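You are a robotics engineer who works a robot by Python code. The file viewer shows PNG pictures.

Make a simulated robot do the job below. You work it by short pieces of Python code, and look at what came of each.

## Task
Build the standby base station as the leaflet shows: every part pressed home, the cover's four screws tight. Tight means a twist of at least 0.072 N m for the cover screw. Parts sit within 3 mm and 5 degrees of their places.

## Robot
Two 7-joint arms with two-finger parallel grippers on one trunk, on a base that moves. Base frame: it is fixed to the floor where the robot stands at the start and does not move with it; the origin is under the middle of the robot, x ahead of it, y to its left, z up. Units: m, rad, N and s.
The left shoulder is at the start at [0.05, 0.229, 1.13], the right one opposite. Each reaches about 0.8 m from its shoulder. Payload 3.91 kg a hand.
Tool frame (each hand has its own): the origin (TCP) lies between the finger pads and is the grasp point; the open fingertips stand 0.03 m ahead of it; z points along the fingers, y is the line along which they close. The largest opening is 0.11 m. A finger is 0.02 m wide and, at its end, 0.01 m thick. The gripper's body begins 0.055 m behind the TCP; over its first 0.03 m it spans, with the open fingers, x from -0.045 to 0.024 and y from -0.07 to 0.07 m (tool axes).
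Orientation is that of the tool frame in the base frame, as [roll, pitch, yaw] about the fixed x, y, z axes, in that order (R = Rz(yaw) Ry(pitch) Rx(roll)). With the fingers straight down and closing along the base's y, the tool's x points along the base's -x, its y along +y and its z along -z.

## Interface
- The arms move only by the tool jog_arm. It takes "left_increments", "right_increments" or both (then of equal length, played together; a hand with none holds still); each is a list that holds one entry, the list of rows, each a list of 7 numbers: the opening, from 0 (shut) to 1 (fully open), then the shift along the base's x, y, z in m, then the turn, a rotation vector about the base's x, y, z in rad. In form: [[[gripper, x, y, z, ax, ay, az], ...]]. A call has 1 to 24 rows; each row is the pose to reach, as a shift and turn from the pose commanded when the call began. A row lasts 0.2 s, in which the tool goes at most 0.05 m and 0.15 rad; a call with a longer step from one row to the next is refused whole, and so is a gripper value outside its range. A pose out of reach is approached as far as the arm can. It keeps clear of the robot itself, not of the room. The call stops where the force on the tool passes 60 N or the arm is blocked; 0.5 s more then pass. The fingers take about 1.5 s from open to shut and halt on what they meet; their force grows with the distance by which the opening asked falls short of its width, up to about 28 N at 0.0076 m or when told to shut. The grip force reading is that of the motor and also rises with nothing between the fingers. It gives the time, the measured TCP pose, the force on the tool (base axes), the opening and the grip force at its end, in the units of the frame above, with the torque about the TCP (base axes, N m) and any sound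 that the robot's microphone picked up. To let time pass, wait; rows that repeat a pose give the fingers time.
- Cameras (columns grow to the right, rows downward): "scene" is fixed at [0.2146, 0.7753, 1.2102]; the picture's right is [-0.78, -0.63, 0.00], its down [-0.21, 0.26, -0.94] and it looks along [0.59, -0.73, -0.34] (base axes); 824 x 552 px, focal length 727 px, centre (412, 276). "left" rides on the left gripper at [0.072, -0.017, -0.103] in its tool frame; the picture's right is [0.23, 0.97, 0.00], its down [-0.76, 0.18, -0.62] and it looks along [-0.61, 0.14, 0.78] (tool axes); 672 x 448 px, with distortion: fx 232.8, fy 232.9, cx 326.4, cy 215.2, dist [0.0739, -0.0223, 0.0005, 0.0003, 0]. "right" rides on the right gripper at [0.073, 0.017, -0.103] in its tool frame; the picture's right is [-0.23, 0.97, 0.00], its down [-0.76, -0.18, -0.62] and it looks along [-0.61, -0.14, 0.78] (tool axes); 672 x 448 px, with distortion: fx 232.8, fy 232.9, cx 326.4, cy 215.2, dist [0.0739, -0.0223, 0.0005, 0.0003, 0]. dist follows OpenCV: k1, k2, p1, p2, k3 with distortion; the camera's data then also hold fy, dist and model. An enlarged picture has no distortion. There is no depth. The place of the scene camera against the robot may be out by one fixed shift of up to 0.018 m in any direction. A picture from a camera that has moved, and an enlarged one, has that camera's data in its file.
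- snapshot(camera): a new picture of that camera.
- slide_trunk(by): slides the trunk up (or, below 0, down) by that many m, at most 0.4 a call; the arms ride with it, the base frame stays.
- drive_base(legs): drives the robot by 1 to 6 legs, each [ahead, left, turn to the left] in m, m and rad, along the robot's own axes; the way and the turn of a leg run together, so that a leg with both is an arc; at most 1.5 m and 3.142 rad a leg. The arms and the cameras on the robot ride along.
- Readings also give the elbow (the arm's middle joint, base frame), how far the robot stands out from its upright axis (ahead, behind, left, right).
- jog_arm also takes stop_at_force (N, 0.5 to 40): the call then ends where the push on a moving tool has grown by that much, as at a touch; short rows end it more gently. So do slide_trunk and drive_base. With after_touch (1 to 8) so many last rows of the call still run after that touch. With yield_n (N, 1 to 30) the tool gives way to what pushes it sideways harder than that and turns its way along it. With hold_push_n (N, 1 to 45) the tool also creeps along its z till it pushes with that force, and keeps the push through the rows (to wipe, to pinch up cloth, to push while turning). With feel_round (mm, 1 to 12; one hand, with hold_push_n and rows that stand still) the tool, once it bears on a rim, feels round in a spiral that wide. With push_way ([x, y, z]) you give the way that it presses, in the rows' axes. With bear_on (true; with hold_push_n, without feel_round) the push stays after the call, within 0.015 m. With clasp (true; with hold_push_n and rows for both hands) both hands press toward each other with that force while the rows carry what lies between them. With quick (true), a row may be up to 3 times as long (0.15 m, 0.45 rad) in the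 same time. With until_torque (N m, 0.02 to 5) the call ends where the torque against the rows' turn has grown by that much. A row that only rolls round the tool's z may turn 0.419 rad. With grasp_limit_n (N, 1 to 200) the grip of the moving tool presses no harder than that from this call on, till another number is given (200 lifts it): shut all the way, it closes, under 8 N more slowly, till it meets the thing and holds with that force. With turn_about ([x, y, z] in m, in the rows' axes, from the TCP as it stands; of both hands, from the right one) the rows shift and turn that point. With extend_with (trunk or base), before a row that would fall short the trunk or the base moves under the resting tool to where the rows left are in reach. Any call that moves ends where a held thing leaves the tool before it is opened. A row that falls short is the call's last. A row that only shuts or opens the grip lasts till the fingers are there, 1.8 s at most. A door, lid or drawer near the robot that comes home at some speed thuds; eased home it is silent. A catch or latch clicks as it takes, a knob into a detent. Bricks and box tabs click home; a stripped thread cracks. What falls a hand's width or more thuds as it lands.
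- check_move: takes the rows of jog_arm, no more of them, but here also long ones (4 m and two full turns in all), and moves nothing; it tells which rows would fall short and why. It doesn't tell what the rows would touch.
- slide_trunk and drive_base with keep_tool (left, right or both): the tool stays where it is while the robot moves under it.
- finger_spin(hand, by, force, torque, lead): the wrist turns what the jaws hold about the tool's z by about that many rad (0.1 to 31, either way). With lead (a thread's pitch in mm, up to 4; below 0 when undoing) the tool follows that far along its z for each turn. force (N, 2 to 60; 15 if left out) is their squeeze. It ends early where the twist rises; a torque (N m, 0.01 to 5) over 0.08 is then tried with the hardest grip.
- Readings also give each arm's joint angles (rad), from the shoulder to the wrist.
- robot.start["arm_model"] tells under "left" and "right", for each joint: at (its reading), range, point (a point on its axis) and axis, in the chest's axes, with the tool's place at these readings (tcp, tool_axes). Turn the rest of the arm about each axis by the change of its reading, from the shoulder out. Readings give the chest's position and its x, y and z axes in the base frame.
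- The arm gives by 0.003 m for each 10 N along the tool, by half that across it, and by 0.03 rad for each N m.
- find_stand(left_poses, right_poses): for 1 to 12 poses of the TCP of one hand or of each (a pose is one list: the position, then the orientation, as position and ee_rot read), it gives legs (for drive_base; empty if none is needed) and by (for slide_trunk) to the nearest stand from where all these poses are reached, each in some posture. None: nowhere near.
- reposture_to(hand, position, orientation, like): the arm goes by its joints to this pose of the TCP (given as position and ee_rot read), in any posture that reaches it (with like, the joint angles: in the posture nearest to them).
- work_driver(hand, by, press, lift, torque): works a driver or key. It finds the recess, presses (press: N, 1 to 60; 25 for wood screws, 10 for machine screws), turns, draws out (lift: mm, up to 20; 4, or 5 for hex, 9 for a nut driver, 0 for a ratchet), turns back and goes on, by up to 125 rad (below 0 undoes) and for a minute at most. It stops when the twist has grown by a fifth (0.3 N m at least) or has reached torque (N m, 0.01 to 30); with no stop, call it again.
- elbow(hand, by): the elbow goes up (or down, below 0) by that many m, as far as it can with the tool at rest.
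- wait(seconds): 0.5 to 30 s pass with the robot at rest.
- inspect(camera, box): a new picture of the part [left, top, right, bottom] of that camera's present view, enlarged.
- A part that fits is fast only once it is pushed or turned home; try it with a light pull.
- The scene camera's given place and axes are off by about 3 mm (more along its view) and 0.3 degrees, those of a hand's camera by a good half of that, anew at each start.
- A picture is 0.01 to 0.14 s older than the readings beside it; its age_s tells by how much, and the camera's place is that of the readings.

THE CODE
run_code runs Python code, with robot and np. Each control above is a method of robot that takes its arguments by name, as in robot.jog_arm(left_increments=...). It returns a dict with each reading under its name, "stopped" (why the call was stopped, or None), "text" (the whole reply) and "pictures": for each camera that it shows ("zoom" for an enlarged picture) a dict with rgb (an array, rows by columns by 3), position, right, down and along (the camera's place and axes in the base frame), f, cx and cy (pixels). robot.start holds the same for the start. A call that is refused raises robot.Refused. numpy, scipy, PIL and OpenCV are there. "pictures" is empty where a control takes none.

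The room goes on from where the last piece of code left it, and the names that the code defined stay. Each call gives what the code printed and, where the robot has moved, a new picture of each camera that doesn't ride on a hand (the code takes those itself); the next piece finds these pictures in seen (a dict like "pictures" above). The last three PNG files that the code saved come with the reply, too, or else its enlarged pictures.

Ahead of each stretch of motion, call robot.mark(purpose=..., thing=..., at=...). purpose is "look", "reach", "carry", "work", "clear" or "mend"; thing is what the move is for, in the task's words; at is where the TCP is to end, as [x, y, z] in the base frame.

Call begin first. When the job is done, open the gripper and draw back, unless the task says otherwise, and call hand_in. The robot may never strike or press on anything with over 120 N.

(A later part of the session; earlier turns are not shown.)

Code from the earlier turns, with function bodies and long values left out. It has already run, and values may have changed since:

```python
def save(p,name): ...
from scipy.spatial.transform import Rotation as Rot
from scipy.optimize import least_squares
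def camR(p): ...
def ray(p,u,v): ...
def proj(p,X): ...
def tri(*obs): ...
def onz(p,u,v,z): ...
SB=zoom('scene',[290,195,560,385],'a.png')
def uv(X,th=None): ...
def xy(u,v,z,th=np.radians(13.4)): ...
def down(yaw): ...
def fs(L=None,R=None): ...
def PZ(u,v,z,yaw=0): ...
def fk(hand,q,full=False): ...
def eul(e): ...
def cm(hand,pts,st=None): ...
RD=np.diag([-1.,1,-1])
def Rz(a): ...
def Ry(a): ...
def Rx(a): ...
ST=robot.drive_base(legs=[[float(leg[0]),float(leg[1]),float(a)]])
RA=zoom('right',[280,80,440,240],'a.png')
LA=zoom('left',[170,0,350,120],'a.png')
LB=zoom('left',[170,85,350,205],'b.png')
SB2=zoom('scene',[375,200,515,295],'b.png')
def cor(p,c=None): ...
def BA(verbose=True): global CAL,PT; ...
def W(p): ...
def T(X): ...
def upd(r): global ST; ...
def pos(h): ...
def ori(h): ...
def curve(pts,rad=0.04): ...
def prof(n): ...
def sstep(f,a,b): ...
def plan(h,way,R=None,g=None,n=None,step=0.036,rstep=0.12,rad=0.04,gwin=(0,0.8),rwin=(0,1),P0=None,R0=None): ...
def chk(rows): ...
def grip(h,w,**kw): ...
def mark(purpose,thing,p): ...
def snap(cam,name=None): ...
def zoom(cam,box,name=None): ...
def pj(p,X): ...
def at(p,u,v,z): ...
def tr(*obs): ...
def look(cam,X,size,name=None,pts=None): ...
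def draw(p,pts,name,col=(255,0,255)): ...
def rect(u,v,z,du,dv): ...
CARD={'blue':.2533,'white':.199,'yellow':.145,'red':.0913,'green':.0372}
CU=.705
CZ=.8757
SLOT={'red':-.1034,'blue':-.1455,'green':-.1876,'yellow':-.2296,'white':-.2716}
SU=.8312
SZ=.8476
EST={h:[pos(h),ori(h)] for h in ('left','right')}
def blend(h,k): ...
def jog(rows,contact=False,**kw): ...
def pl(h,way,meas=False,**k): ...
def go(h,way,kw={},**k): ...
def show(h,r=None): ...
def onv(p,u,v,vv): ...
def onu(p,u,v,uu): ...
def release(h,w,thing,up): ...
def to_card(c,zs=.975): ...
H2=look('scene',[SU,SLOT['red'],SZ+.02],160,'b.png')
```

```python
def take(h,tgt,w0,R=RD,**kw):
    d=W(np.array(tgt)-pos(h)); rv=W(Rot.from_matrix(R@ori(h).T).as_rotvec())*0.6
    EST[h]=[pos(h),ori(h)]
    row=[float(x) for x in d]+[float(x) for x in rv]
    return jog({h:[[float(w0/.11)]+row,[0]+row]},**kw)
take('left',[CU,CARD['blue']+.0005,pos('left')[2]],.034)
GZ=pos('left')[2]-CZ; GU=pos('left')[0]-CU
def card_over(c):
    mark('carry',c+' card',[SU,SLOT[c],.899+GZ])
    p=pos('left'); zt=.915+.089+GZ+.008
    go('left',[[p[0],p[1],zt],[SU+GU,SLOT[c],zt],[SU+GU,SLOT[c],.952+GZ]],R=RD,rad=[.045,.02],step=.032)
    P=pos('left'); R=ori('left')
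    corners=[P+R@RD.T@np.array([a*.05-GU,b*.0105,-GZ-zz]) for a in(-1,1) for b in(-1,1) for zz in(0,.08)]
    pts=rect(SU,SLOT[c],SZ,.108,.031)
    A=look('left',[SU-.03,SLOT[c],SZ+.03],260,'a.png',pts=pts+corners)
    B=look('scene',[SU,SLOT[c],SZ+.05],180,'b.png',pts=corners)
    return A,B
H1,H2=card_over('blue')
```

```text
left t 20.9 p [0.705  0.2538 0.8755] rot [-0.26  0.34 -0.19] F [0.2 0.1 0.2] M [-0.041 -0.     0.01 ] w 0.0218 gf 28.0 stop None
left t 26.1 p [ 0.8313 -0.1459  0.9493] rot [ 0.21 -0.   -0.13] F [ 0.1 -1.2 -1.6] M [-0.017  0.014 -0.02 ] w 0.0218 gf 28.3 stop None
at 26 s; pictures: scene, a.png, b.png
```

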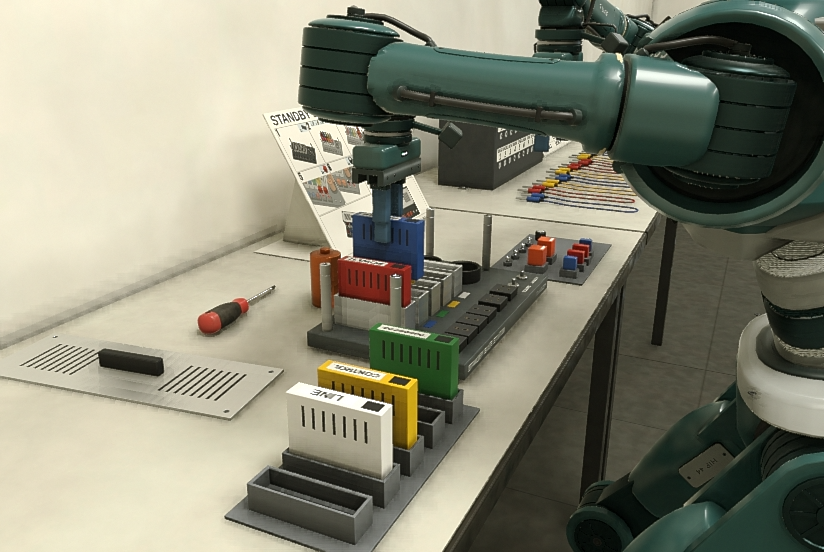

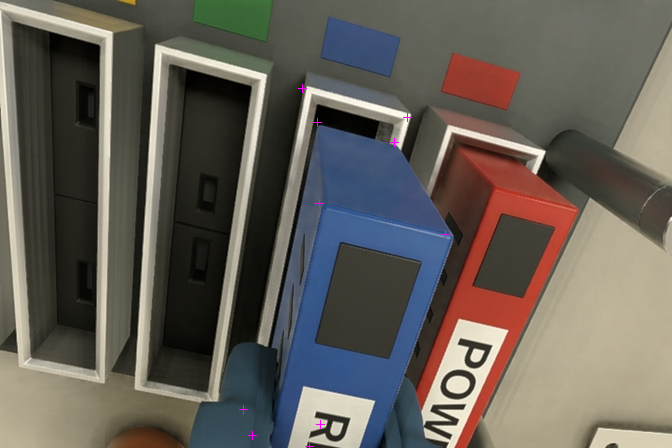

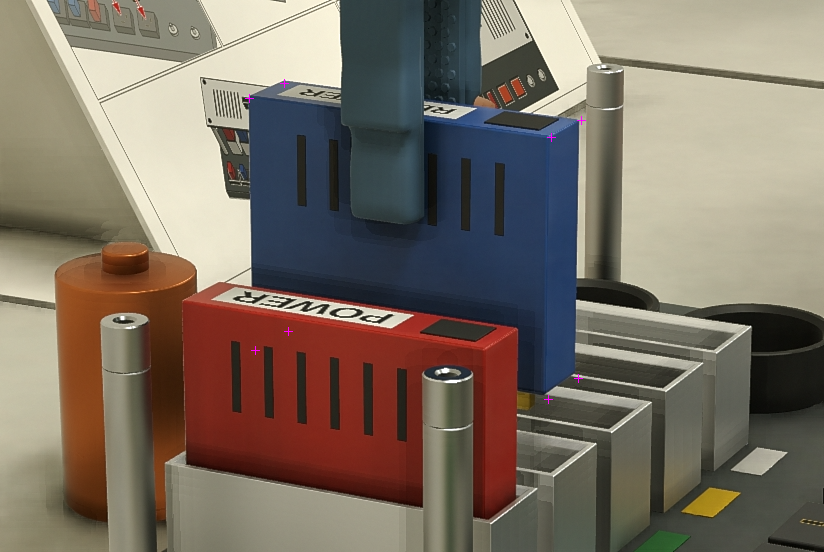

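```python
print('socket',tr((LA,205,46),(H1,201,261)), 'red top',tr((H1,578,209),(H2,489,343)),tr((H1,497,188),(H2,517,328)))
def card_in(c,F=24):
    mark('work',c+' card',[SU,SLOT[c],.899+GZ])
    EST['left']=[pos('left'),EST['left'][1]]
    go('left',[[SU+GU,SLOT[c],.935+GZ],[SU+GU,SLOT[c],.880+GZ]],R=RD,n=14,kw=dict(stop_at_force=F))
    print('card top',pos('left')[2]-GZ)
card_in('blue')
H2=look('scene',[SU,SLOT['blue'],SZ+.03],160,'b.png')
```

```text
socket (array([ 0.8418, -0.1861,  0.8203]), array([0.0002, 0.0002])) red top (array([ 0.7807, -0.0934,  0.8997]), array([0.0002, 0.0002])) (array([ 0.7812, -0.1132,  0.8981]), array([0., 0.]))
left t 29.8 p [ 0.832  -0.144   0.8965] rot [ 0.26 -0.34 -0.13] F [-0.8  1.1  0. ] M [ 0.033 -0.121  0.05 ] w 0.0218 gf 28.1 stop stopped in row 14 (left hand): the force on the tool changed by as much as was asked; the commanded pose now lies on the row's line, as far along as the tool got
    heard: snap | stopped in row 14 (left hand): the force on the tool changed by as much as was asked; the commanded pose now lies on the row's line, as far along as the tool got
card top 0.8967
at 30 s; pictures: scene, b.png
```

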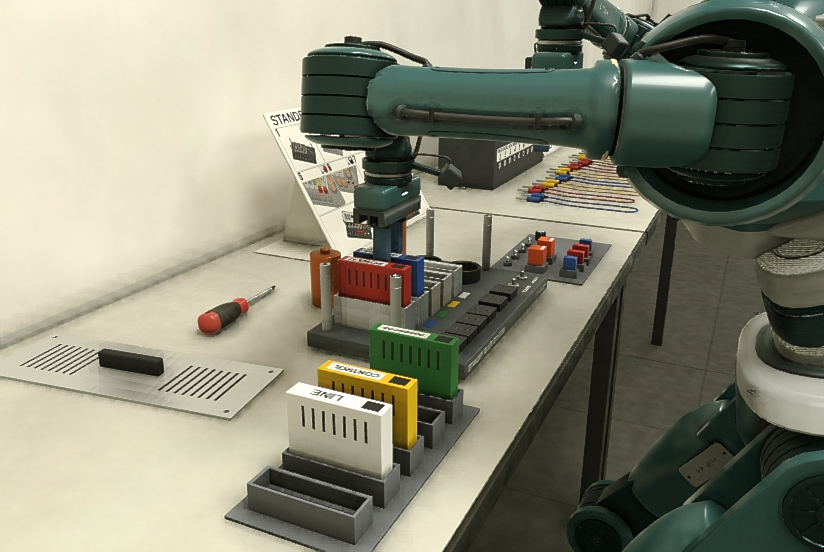

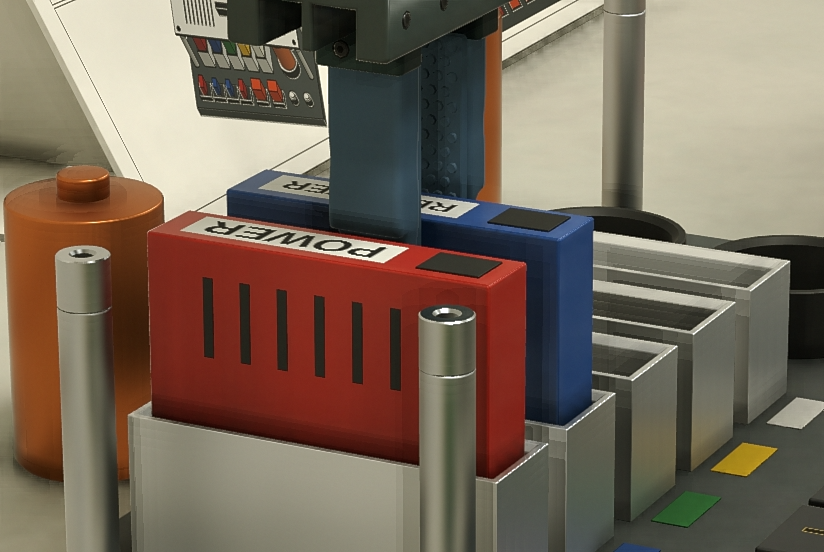

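```python
print(onv(H2,227,190,-.1346),onv(H2,559,238,-.1346))
def release(h,w,thing,up,n=2):
    p=pos(h); mark('clear',thing,[p[0],p[1],up])
    r=jog({h:[[float(w/.11),0,0,0,0,0,0]]},contact=True); EST[h]=[pos(h),ori(h)]; blend(h,0.5); return r
release('left',.030,'blue card',.96)
H1=to_card('green')
```

```text
[ 0.881  -0.1346  0.8977] [ 0.7818 -0.1346  0.8984]
left t 30.4 p [ 0.8309 -0.1449  0.8965] rot [ 0.21 -0.17  0.39] F [0.6 0.6 0.4] M [0.017 0.027 0.02 ] w 0.0297 gf 0.0 stop None
left t 33.6 p [0.7041 0.0364 0.8815] rot [-0.21  0.17  0.1 ] F [-0.1 -0.4  1.2] M [ 0.024  0.015 -0.02 ] w 0.0423 gf 0.0 stop None
at 34 s; pictures: scene, a.png
```

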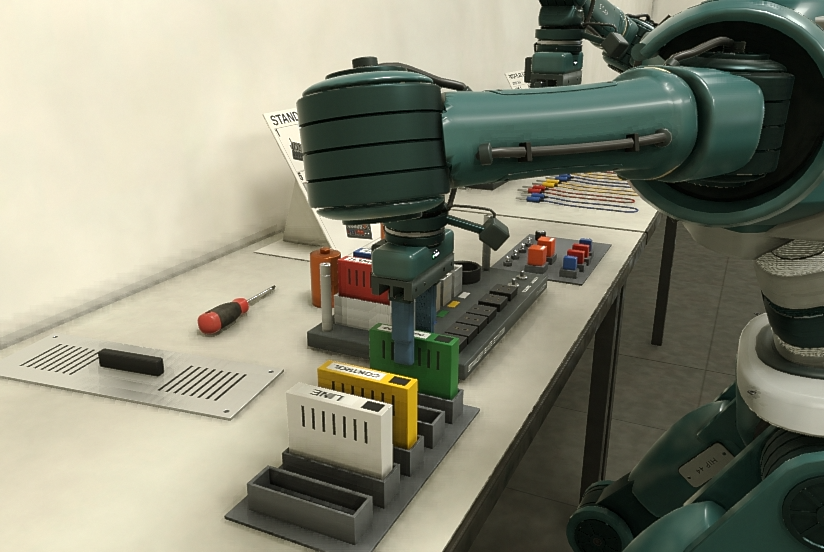

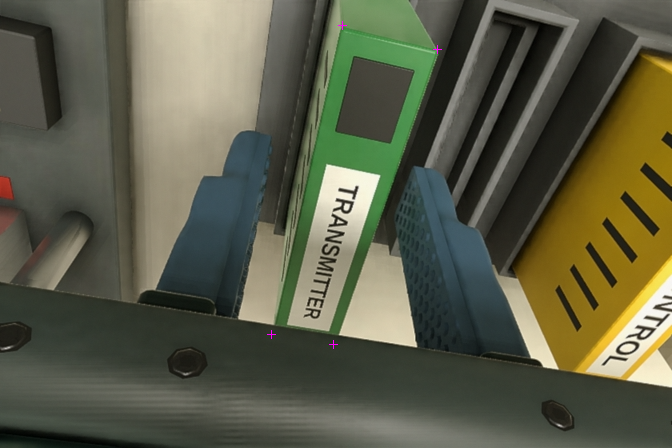

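```python
take('left',[CU,CARD['green'],pos('left')[2]],.034)
GZ=pos('left')[2]-CZ; GU=pos('left')[0]-CU
H1,H2=card_over('green')
```

```text
left t 34.2 p [0.7063 0.0389 0.8835] rot [-0.21  0.17 -0.25] F [-1.2 -0.1  0.3] M [-0.013  0.034  0.01 ] w 0.022 gf 27.9 stop None
left t 38.0 p [ 0.8345 -0.1861  0.9582] rot [ 0.21 -0.06 -0.13] F [-0.2 -0.1 -2.4] M [-0.022  0.036  0.01 ] w 0.0215 gf 27.9 stop None
at 38 s; pictures: scene, a.png, b.png
```

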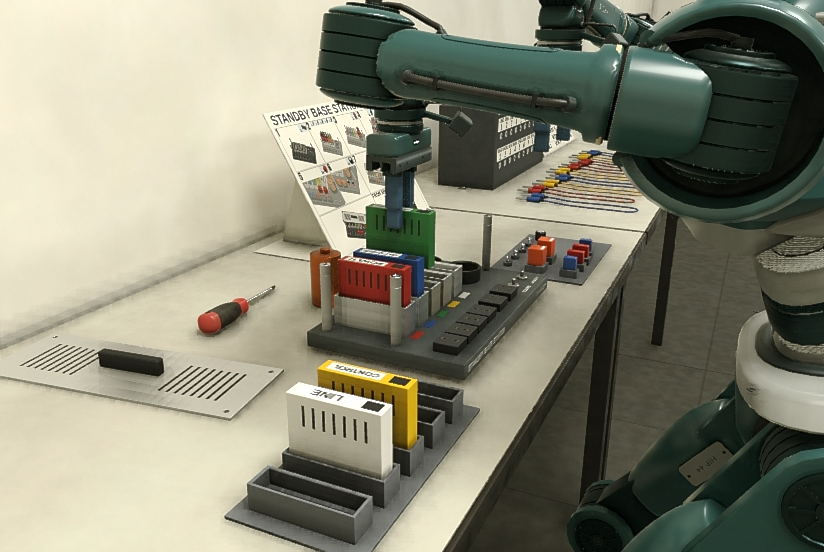

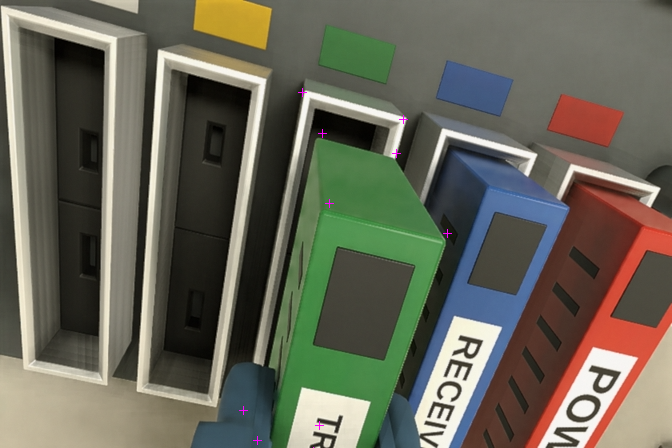

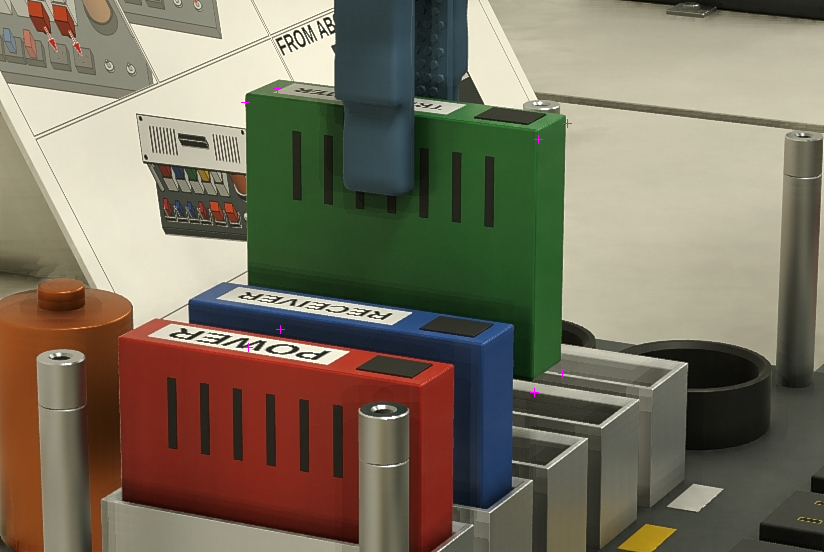

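```python
a=tr((H2,535,378),(H1,395,159)); b=tr((H2,561,362),(H1,316,139)); c=tr((H2,537,130),(H1,444,240)); d=tr((H2,565,114),(H1,320,211))
print(a,b,c,d,sep='\n')
print(at(H1,303,92,SZ),at(H1,403,119,SZ))
def card_in(c,du,dv,F=24):
    p=pos('left'); mark('work',c+' card',[p[0]+du,p[1]+dv,.899+GZ])
    EST['left']=[pos('left'),EST['left'][1]]
    go('left',[[p[0]+du,p[1]+dv,.935+GZ],[p[0]+du,p[1]+dv,.876+GZ]],R=RD,n=14,rad=.005,kw=dict(stop_at_force=F))
    print('card top',pos('left')[2]-GZ)
m=(a[0]+b[0])/2; du=.7812-m[0]; dv=SLOT['green']-m[1]; print(du,dv)
if abs(du)<.005 and abs(dv)<.004:
    card_in('green',du*.8,dv*.8)
    H2=look('scene',[SU,SLOT['green'],SZ+.03],160,'b.png')
```

```text
(array([ 0.7838, -0.1758,  0.8748]), array([0.0004, 0.0004]))
(array([ 0.7844, -0.1975,  0.8734]), array([0.0002, 0.0002]))
(array([ 0.7839, -0.1762,  0.9527]), array([0., 0.]))
(array([ 0.7842, -0.1978,  0.9527]), array([0.0001, 0.0001]))
[ 0.7772 -0.2027  0.8476] [ 0.7772 -0.1722  0.8476]
-0.0028919410127001832 -0.0009708088447660801
left t 41.7 p [ 0.8311 -0.1879  0.9039] rot [ 0.21 -0.4  -0.02] F [-1.6  1.7 -0.4] M [ 0.173 -0.093  0.   ] w 0.0215 gf 27.6 stop stopped in row 14 (left hand): the force on the tool changed by as much as was asked; the commanded pose now lies on the row's line, as far along as the tool got
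    heard: snap | stopped in row 14 (left hand): the force on the tool changed by as much as was asked; the commanded pose now lies on the row's line, as far along as the tool got
card top 0.8961000000000001
at 42 s; pictures: scene, b.png
```

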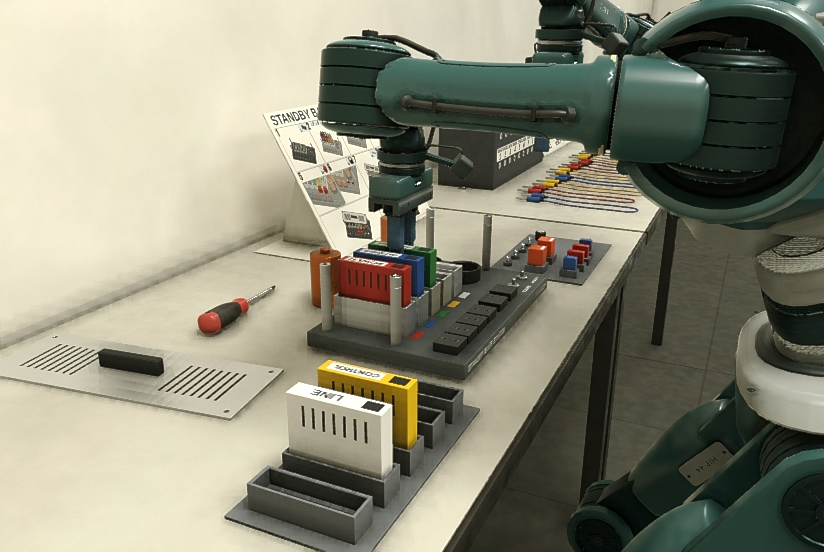

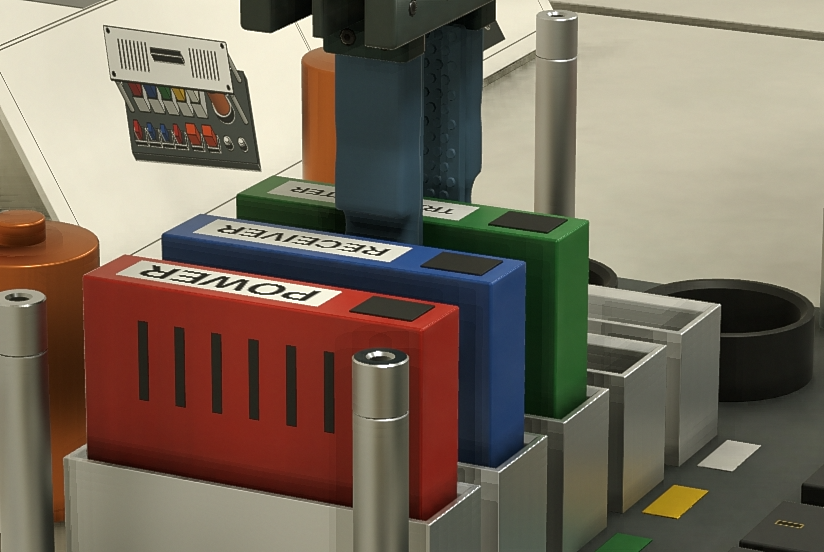

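```python
print(onv(H2,237,194,-.1767),onv(H2,555,238,-.1767))
release('left',.030,'green card',.96)
H1=to_card('yellow')
```

```text
[ 0.8808 -0.1767  0.8978] [ 0.7825 -0.1767  0.8985]
left t 42.3 p [ 0.8312 -0.187   0.904 ] rot [-0.03  0.11 -0.02] F [ 0.3  0.9 -0.3] M [-0.022 -0.005  0.03 ] w 0.0307 gf 0.0 stop None
left t 46.3 p [0.7043 0.1444 0.8804] rot [-0.21 -0.29 -0.13] F [ 0.2 -0.3 -1.1] M [ 0.027 -0.017 -0.01 ] w 0.0425 gf 0.0 stop None
at 46 s; pictures: scene, a.png
```

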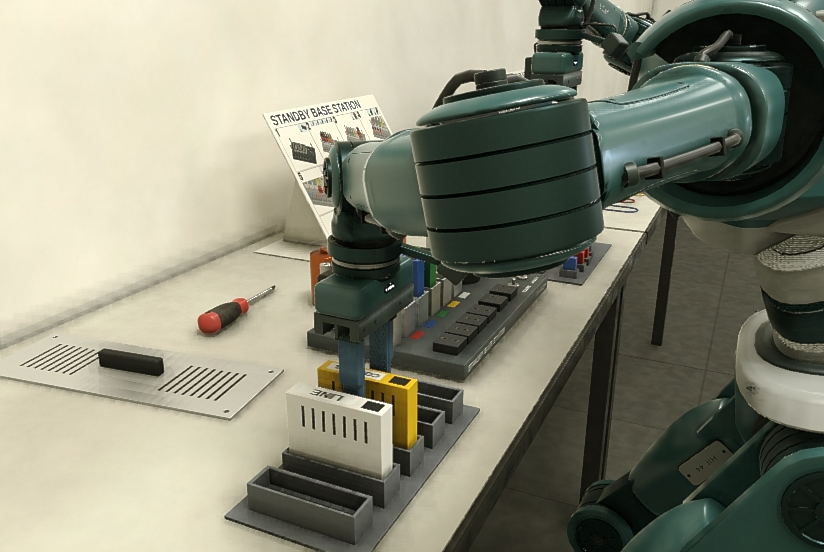

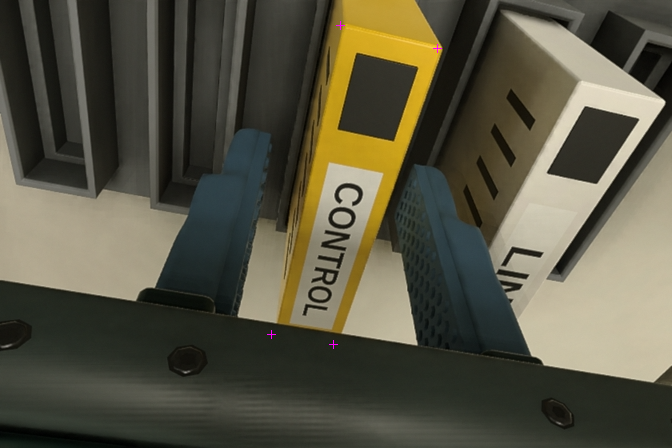

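```python
grip('left',0)
GZ=pos('left')[2]-CZ; GU=pos('left')[0]-CU
H1,H2=card_over('yellow')
```

```text
left t 47.1 p [0.7043 0.1443 0.8807] rot [ 0.03 -0.46 -0.19] F [ 0.6 -0.   0.1] M [ 0.017  0.027 -0.01 ] w 0.0217 gf 27.6 stop None
left t 52.1 p [ 0.8288 -0.2315  0.9559] rot [-0.09 -0.23 -0.19] F [-0.5  0.7 -1.4] M [ 0.01  -0.002 -0.02 ] w 0.0215 gf 28.1 stop None
at 52 s; pictures: scene, a.png, b.png
```

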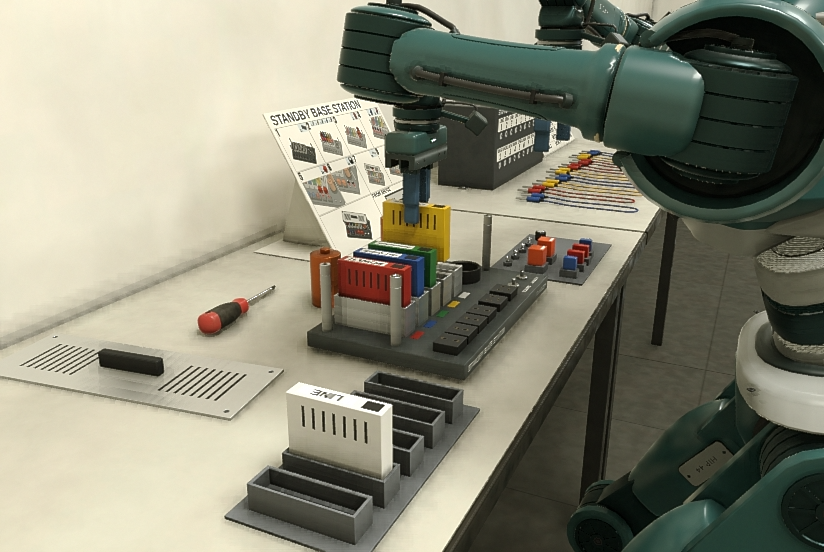

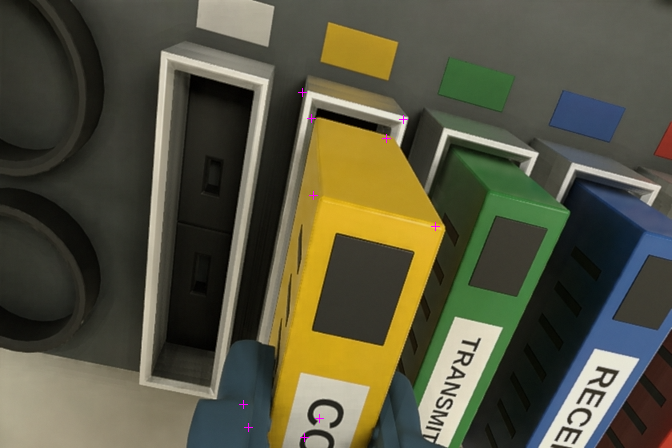

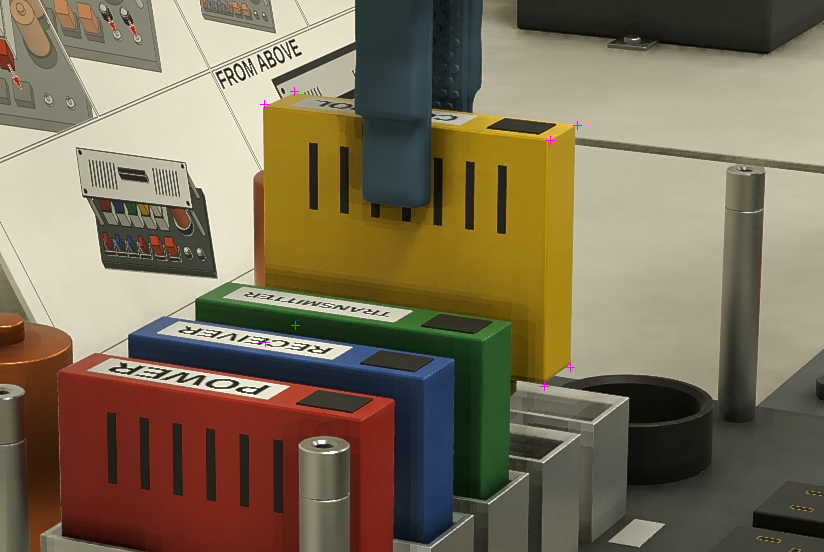

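```python
a=tr((H2,544,381),(H1,393,138)); b=tr((H2,570,366),(H1,315,118)); print(a,b)
HY=H1
m=(a[0]+b[0])/2; du=.7812-m[0]; dv=SLOT['yellow']-m[1]; print(du,dv)
if abs(du)<.005 and abs(dv)<.004:
    card_in('yellow',du*.7,dv*.7)
    H2=look('scene',[SU,SLOT['yellow'],SZ+.03],160,'b.png')
```

```text
(array([ 0.7793, -0.2195,  0.8727]), array([0.0001, 0.0001])) (array([ 0.7795, -0.2408,  0.8716]), array([0., 0.]))
0.0017766265712836349 0.0005575521508130177
left t 55.6 p [ 0.8318 -0.2303  0.9027] rot [ 0.21 -0.17 -0.13] F [-5.   3.6  0.5] M [ 0.163 -0.049 -0.01 ] w 0.0215 gf 27.9 stop stopped in row 13 (left hand): the force on the tool changed by as much as was asked; the commanded pose now lies on the row's line, as far along as the tool got
    heard: snap | stopped in row 13 (left hand): the force on the tool changed by as much as was asked; the commanded pose now lies on the row's line, as far along as the tool got
card top 0.8976999999999999
at 56 s; pictures: scene, b.png
```

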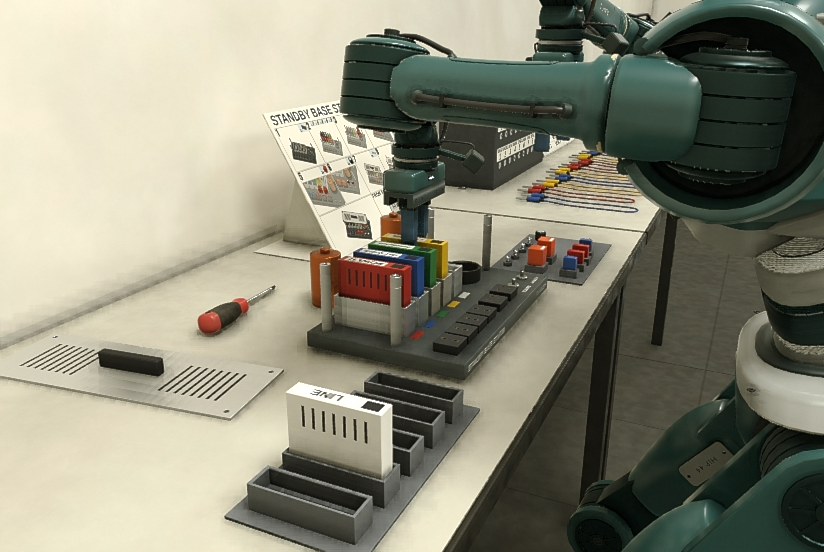

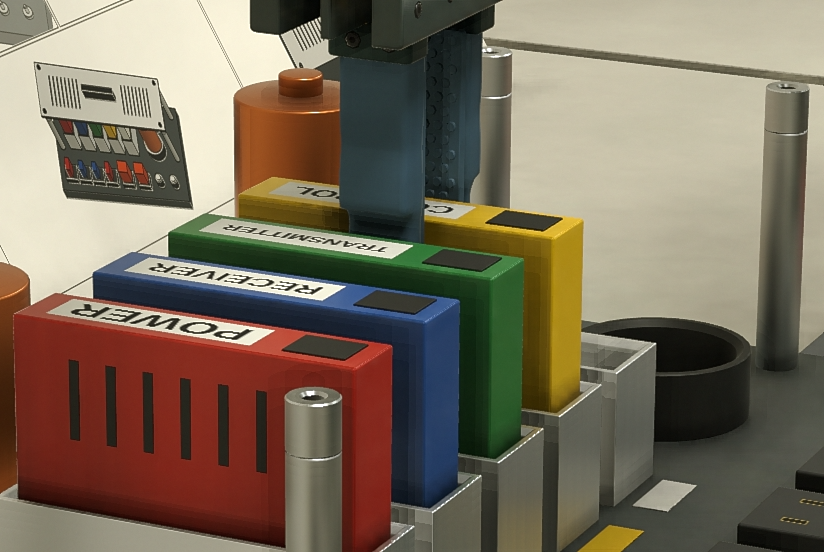

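```python
print(onv(H2,238,194,-.2187),onv(H2,553,236,-.2187))
release('left',.030,'yellow card',.96)
H1=to_card('white')
e=pos('left')-np.array([CU,CARD['white'],CZ+.006]); print(e)
if abs(e[1])<.0016: grip('left',0)
else: take('left',[CU,CARD['white'],pos('left')[2]],.034)
GZ=pos('left')[2]-CZ; GU=pos('left')[0]-CU
assert abs(ST['left_gripper_width']-.0215)<.002
H1,H2=card_over('white')
```

```text
[ 0.8811 -0.2187  0.898 ] [ 0.7819 -0.2187  0.8986]
left t 56.6 p [ 0.8317 -0.2304  0.9029] rot [ 0.38 -0.12 -0.24] F [ 0.1 -0.2  0.5] M [-0.012 -0.007 -0.02 ] w 0.0305 gf 0.0 stop None
left t 61.4 p [0.7051 0.2015 0.8804] rot [-0.15  0.29  0.27] F [0.  0.5 0. ] M [-0.039  0.009  0.02 ] w 0.0413 gf 0.2 stop None
[ 0.0001  0.0025 -0.0013]
left t 62.1 p [0.7054 0.1986 0.8796] rot [-0.09  0.29  0.27] F [-0.1  1.3  0.2] M [ 0.092 -0.001  0.01 ] w 0.0217 gf 28.5 stop None
left t 67.4 p [ 0.8321 -0.2736  0.9567] rot [-0.32 -0.23 -0.25] F [-0.  -0.2 -1.3] M [ 0.005  0.019 -0.03 ] w 0.0213 gf 27.7 stop None
at 67 s; pictures: scene, a.png, b.png
```

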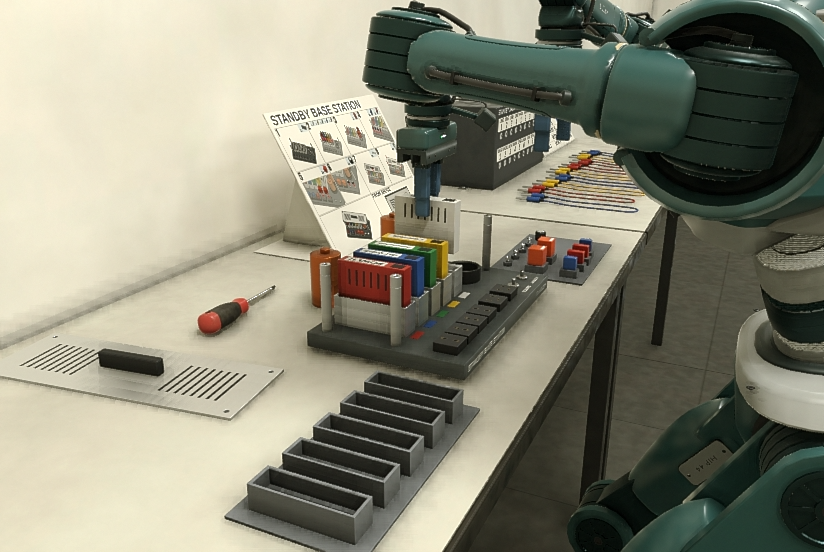

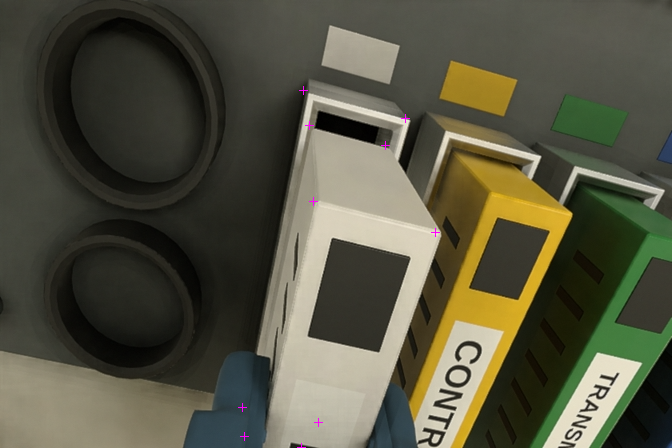

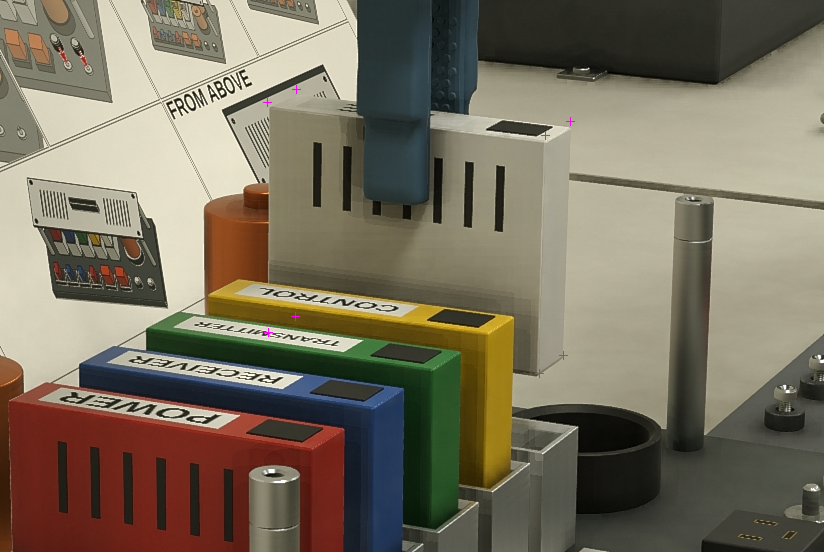

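```python
a=tr((H2,539,373),(H1,390,147)); b=tr((H2,563,358),(H1,312,127)); print(a,b)
HW=H1
LW1=look('left',[.83,-.36,.83],200,'a.png')
LW2=look('left',[.97,-.44,.85],130,'c.png')
m=(a[0]+b[0])/2; du=.7812-m[0]; dv=SLOT['white']-m[1]; print(du,dv)
if abs(du)<.005 and abs(dv)<.004:
    card_in('white',du*.7,dv*.7)
    H2=look('scene',[SU,SLOT['white'],SZ+.03],160,'b.png')
```

```text
(array([ 0.7817, -0.2621,  0.8729]), array([0.0003, 0.0003])) (array([ 0.7819, -0.2835,  0.872 ]), array([0.0004, 0.0004]))
-0.0006268580041665084 0.0011928593971066714
left t 71.0 p [ 0.831  -0.2716  0.9033] rot [ 0.38 -0.23  0.04] F [-3.   2.2  2.3] M [ 0.209 -0.07   0.   ] w 0.0213 gf 27.4 stop stopped in row 13 (left hand): the force on the tool changed by as much as was asked; the commanded pose now lies on the row's line, as far along as the tool got
    heard: snap | stopped in row 13 (left hand): the force on the tool changed by as much as was asked; the commanded pose now lies on the row's line, as far along as the tool got
card top 0.8994
at 71 s; pictures: scene, a.png, c.png, b.png
```

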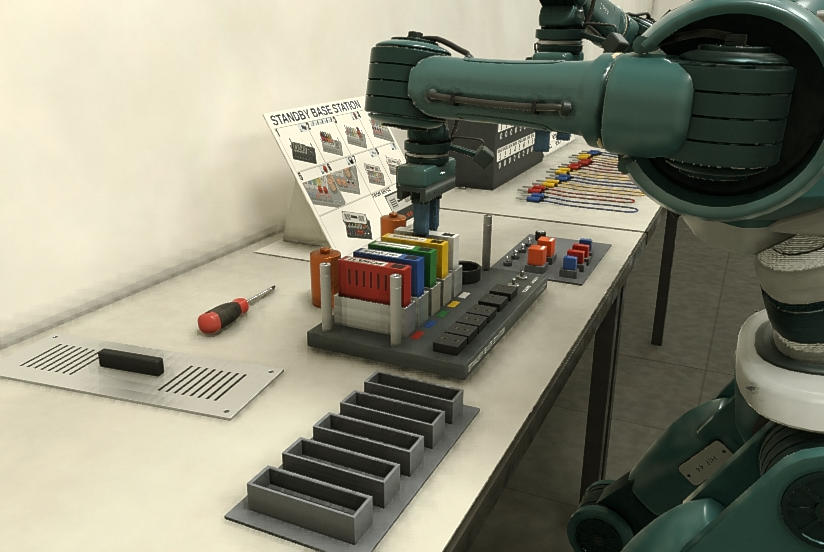

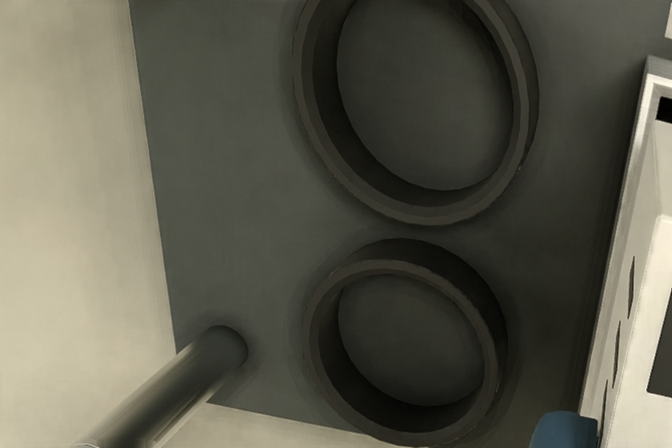

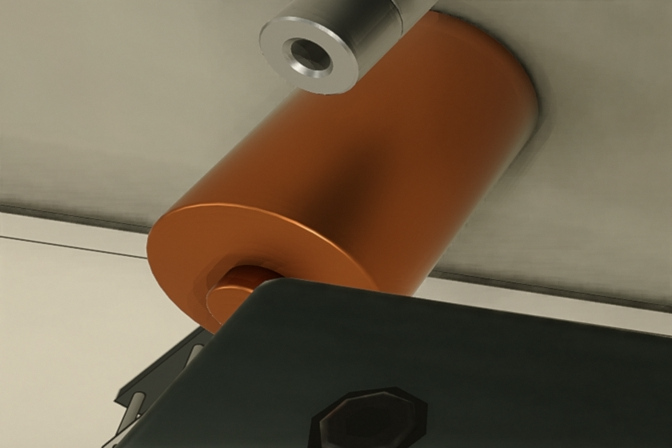

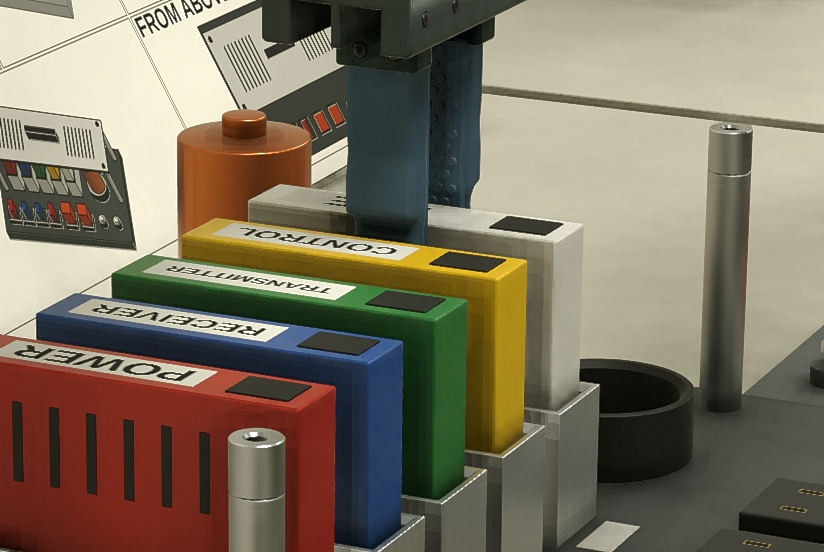

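```python
print(onv(H2,248,201,-.2607),onv(H2,553,240,-.2607))
def circ(c,n=90): 
    a=np.linspace(0,2*np.pi,n,endpoint=False); return np.c_[c[0]+c[3]*np.cos(a),c[1]+c[3]*np.sin(a),np.full(n,c[2])]
def fitc(obs,c0,fix=()):
    c0=np.array(c0,float); fr=[i for i in range(4) if i not in fix]
    def res(x):
        c=c0.copy(); c[fr]=x; out=[]
        for p,pts in obs:
            q=pj(p,circ(c,360)); 
            for uvp in pts:
                d=np.linalg.norm(q-uvp,axis=1); i=d.argmin(); t=q[(i+1)%360]-q[i-1]; t/=np.linalg.norm(t)
                e=np.array(uvp)-q[i]; out.append(t[0]*e[1]-t[1]*e[0])
        return out
    s=least_squares(res,c0[fr],x_scale=1e-3,diff_step=None); c=c0.copy(); c[fr]=s.x; return c,np.round(s.fun,1)
RN=fitc([(SB2,[(619,385),(520,352),(530,419)]),(HW,[(38,90),(150,208),(218,120)]),(LW1,[(293,65),(430,225),(530,120)]),(RA,[(279,282),(325,238),(372,280),(325,326)])],[.80,-.345,.826,.028]); print(RN)
RF=fitc([(SB2,[(396,352),(305,320)]),(HW,[(50,280),(110,236),(195,320),(140,378)]),(LW1,[(309,325),(378,260),(497,365),(430,446)]),(RA,[(298,375),(340,339),(387,370),(342,408)])],[.865,-.345,.826,.028]); print(RF)
print('inner',fitc([(LW1,[(320,335),(380,273),(484,362),(428,433)])],RF[0],fix=(2,)))
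C1=fitc([(LB,[(57,148),(105,107),(192,192),(147,236)]),(SB,[(78,170),(167,166),(122,186)])],[.972,-.2057,.863,.022]); print(C1)
C2=fitc([(LW2,[(147,250),(215,203),(330,245),(375,286),(180,307)]),(SB2,[(37,104),(187,101),(112,121)]),(H2,[(177,139),(312,136),(245,152)])],[.972,-.44,.863,.022]); print(C2)
PFR=tr((SB2,327,50),(LW2,310,55)); print('postFR',PFR)
```

```text
[ 0.8808 -0.2607  0.8978] [ 0.7822 -0.2607  0.8984]
(array([ 0.7974, -0.3405,  0.8273,  0.0289]), array([ 1.5,  1.4,  0.4, -1.3,  0.7, -0.2, -1.1,  1.9,  0.8, -0.5,  2. , -6.7, -0.5]))
(array([ 0.8652, -0.3397,  0.8281,  0.0284]), array([ 4.7,  0.1, -1.8, -0.9,  0.2,  1.7, -3.1, -0.7, -1.8,  2.4,  2.7,  0.9, -3.1, -0.8]))
inner (array([ 0.8651, -0.3398,  0.8281,  0.0244]), array([-1.,  1., -1.,  1.]))
(array([ 0.973 , -0.2067,  0.8614,  0.0238]), array([-0.5, -0.6, -0.1,  0.3, -0.3,  1.8,  1.1]))
(array([ 0.9784, -0.4483,  0.8632,  0.0236]), array([-1.5, -2.1, -3.6,  1.1,  0.3,  0.1,  2.4,  2.6,  0.4,  3.7,  0.3]))
postFR (array([ 0.8827, -0.4002,  0.9006]), array([0.0004, 0.0004]))
at 71 s; pictures: none, as the robot has not moved
```

```python
release('left',.030,'white card',.96)
p=pos('left'); mark('clear','white card',[.90,.11,1.08])
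go('left',[[p[0],p[1],1.0],[.90,.11,1.08]],R=RD,g=.045/.11,gwin=(.25,.8),rad=.05,step=.04)
c2=C2[0]
mark('reach','orange cell',[c2[0],c2[1],.862])
go('right',[[c2[0],c2[1],1.0],[c2[0],c2[1],.92]],R=RD,g=.075/.11,rad=.06)
print(ST['right_joint angles'])
H1=look('right',[c2[0],c2[1],.85],240,'a.png',pts=circ(c2,12))
H2=look('scene',[c2[0],c2[1],.87],140,'b.png',pts=list(circ(c2,12))+[pos('right')+ori('right')@np.array([a*.0097,b*ST['right_gripper_width']/2,.03]) for a in(-1,1) for b in(-1,1)])
```

```text
left t 72.0 p [ 0.8311 -0.2717  0.9034] rot [ 0.38 -0.11  0.1 ] F [-0.2  0.7  0.7] M [ 0.019 -0.005 -0.02 ] w 0.0307 gf 0.0 stop None
left t 75.4 p [0.898  0.1104 1.0789] rot [-0.49 -0.29 -0.07] F [ 0.6 -0.5 -0.5] M [ 0.034  0.013 -0.03 ] w 0.0447 gf 0.1 stop None
right t 78.6 p [ 0.9768 -0.4503  0.9217] rot [0.09 0.06 0.21] F [-0.4 -0.6 -1.1] M [-0.002 -0.01  -0.01 ] w 0.0756 gf 0.2 stop None
[1.449, 0.569, -1.403, 0.97, -1.71, 1.593, -2.752]
at 79 s; pictures: scene, a.png, b.png
```

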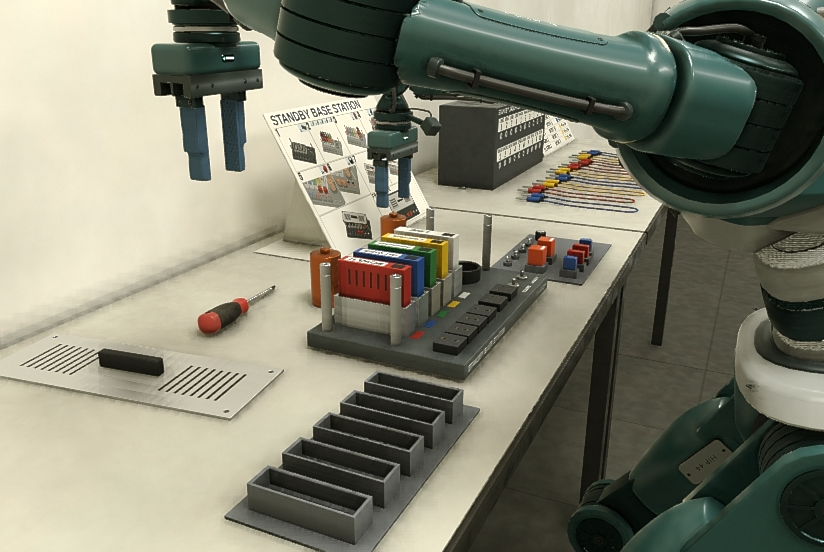

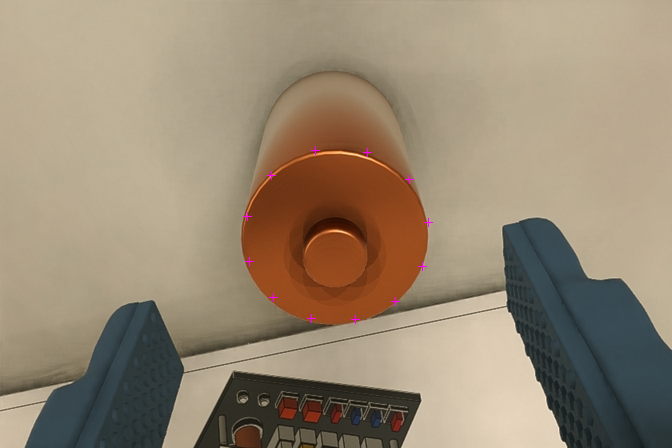

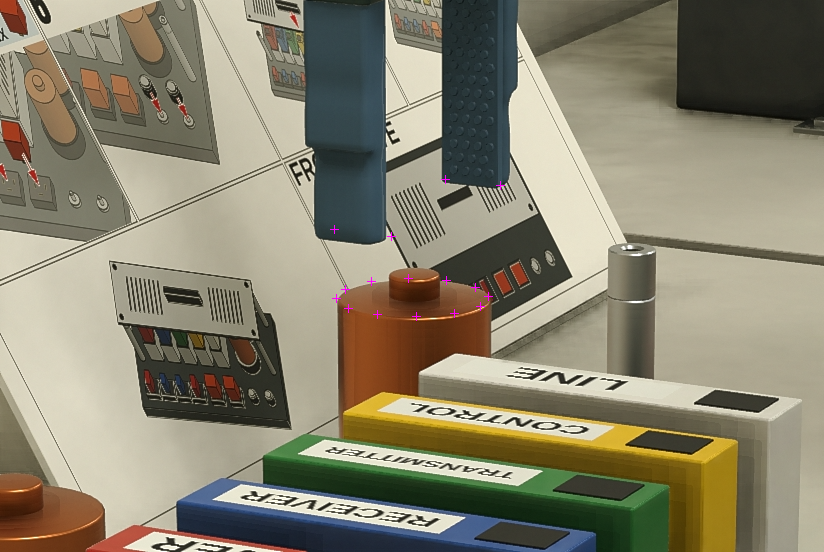

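```python
C2=fitc([(H1,[(241,238),(335,150),(428,238),(335,325)]),(H2,[(338,302),(492,299),(416,320)]),(LW2,[(147,250),(215,203),(330,245)])],C2[0]); print(C2); c2=C2[0]
A=look('right',[1.085,-.47,.83],90,'c.png')
RFp=look('right',[.85,-.36,.83],200,'b.png',pts=circ(RF[0],12))
go('right',[[c2[0],c2[1],.860]],R=RD,g=.062/.11)
grip('right',0)
H1=look('right',[c2[0],c2[1],.85],300,'a.png',pts=circ(c2,12))
```

```text
(array([ 0.9791, -0.449 ,  0.8628,  0.0237]), array([ 1.8,  0.3,  0.6,  1.8, -1.3,  5. ,  2.9, -3.3, -1.7, -2.6]))
right t 80.0 p [ 0.9799 -0.4487  0.8602] rot [ 0.21 -0.06 -0.19] F [-1.1  0.7 -0.8] M [0.024 0.015 0.   ] w 0.0625 gf 0.0 stop None
right t 81.0 p [ 0.9798 -0.4486  0.8604] rot [ 0.09 -0.06 -0.13] F [ 0.2  0.3 -0.8] M [-0.024 -0.015  0.02 ] w 0.0475 gf 27.7 stop None
at 81 s; pictures: scene, c.png, b.png, a.png
```

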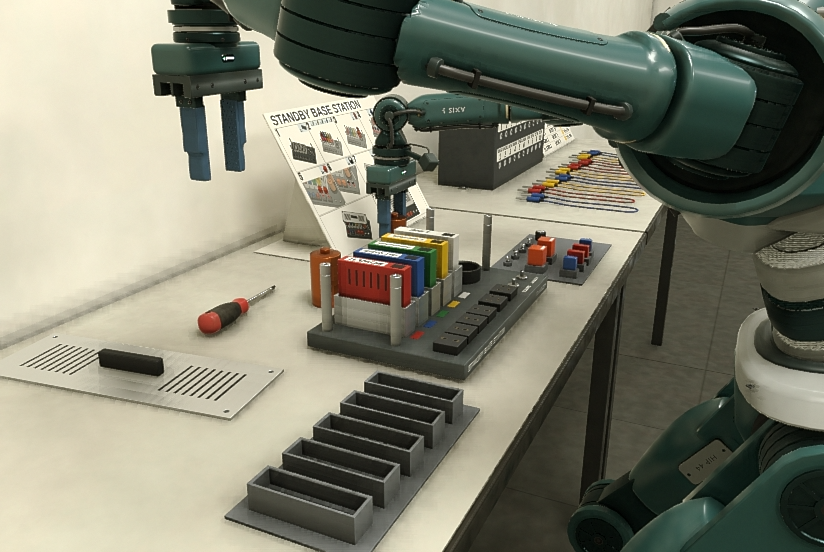

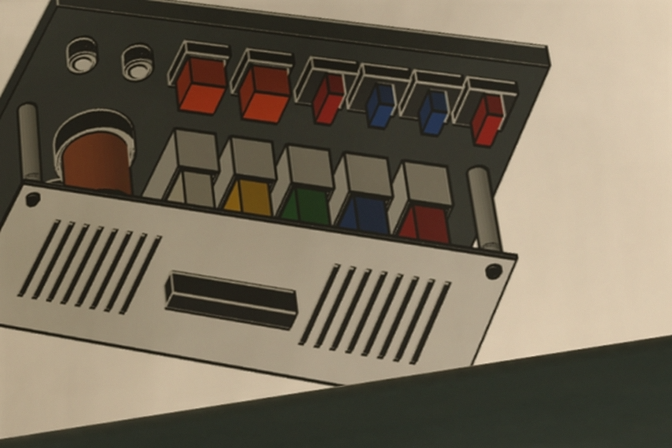

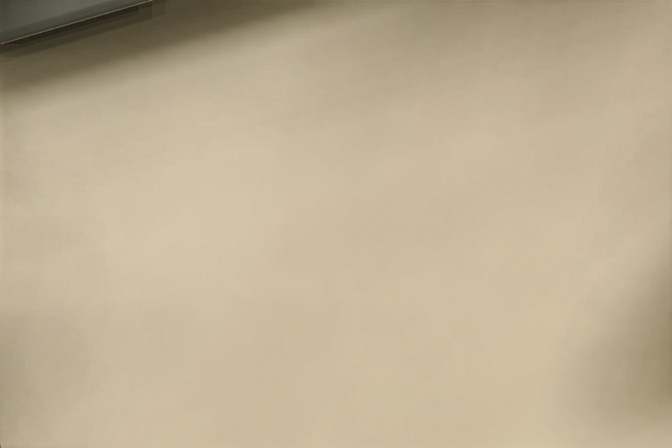

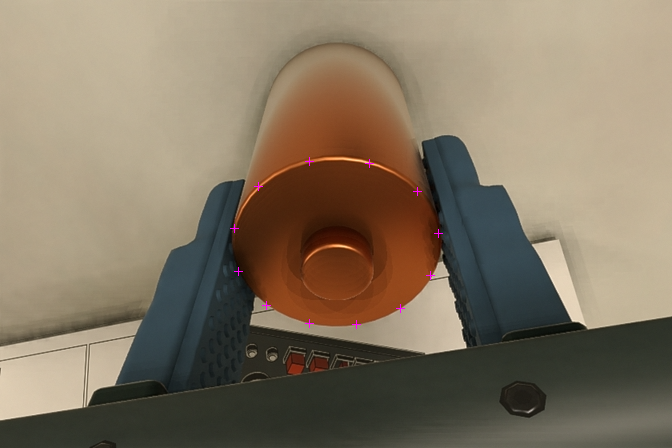

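```python
RINGF=np.array([.8652,-.3399,.828]); RINGN=np.array([.7974,-.3403,.828])
p=pos('right'); off=p-np.array([c2[0],c2[1],.780]); off[1]=0; print(off)
mark('carry','orange cell',[RINGF[0],RINGF[1],.887])
go('right',[[p[0],p[1],1.0],[RINGF[0]+off[0],RINGF[1],1.0],[RINGF[0]+off[0],RINGF[1],.839+off[2]]],R=RD,rad=[.04,.03],step=.03)
b=pos('right')-ori('right')@RD.T@off
H1=look('right',[RINGF[0]-.01,RINGF[1],.84],200,'a.png',pts=list(circ([*b,.0238],16)))
draw(H1,circ([*RINGF,.0285],24),'b.png',(0,255,0)); print(b)
```

```text
[0.0007 0.     0.0804]
right t 84.4 p [ 0.8653 -0.3408  0.9187] rot [ 0.21 -0.06 -0.13] F [ 0.5  0.3 -2.5] M [-0.014 -0.017  0.01 ] w 0.0475 gf 27.9 stop None
[ 0.8646 -0.3405  0.8383]
at 84 s; pictures: scene, a.png, b.png
```

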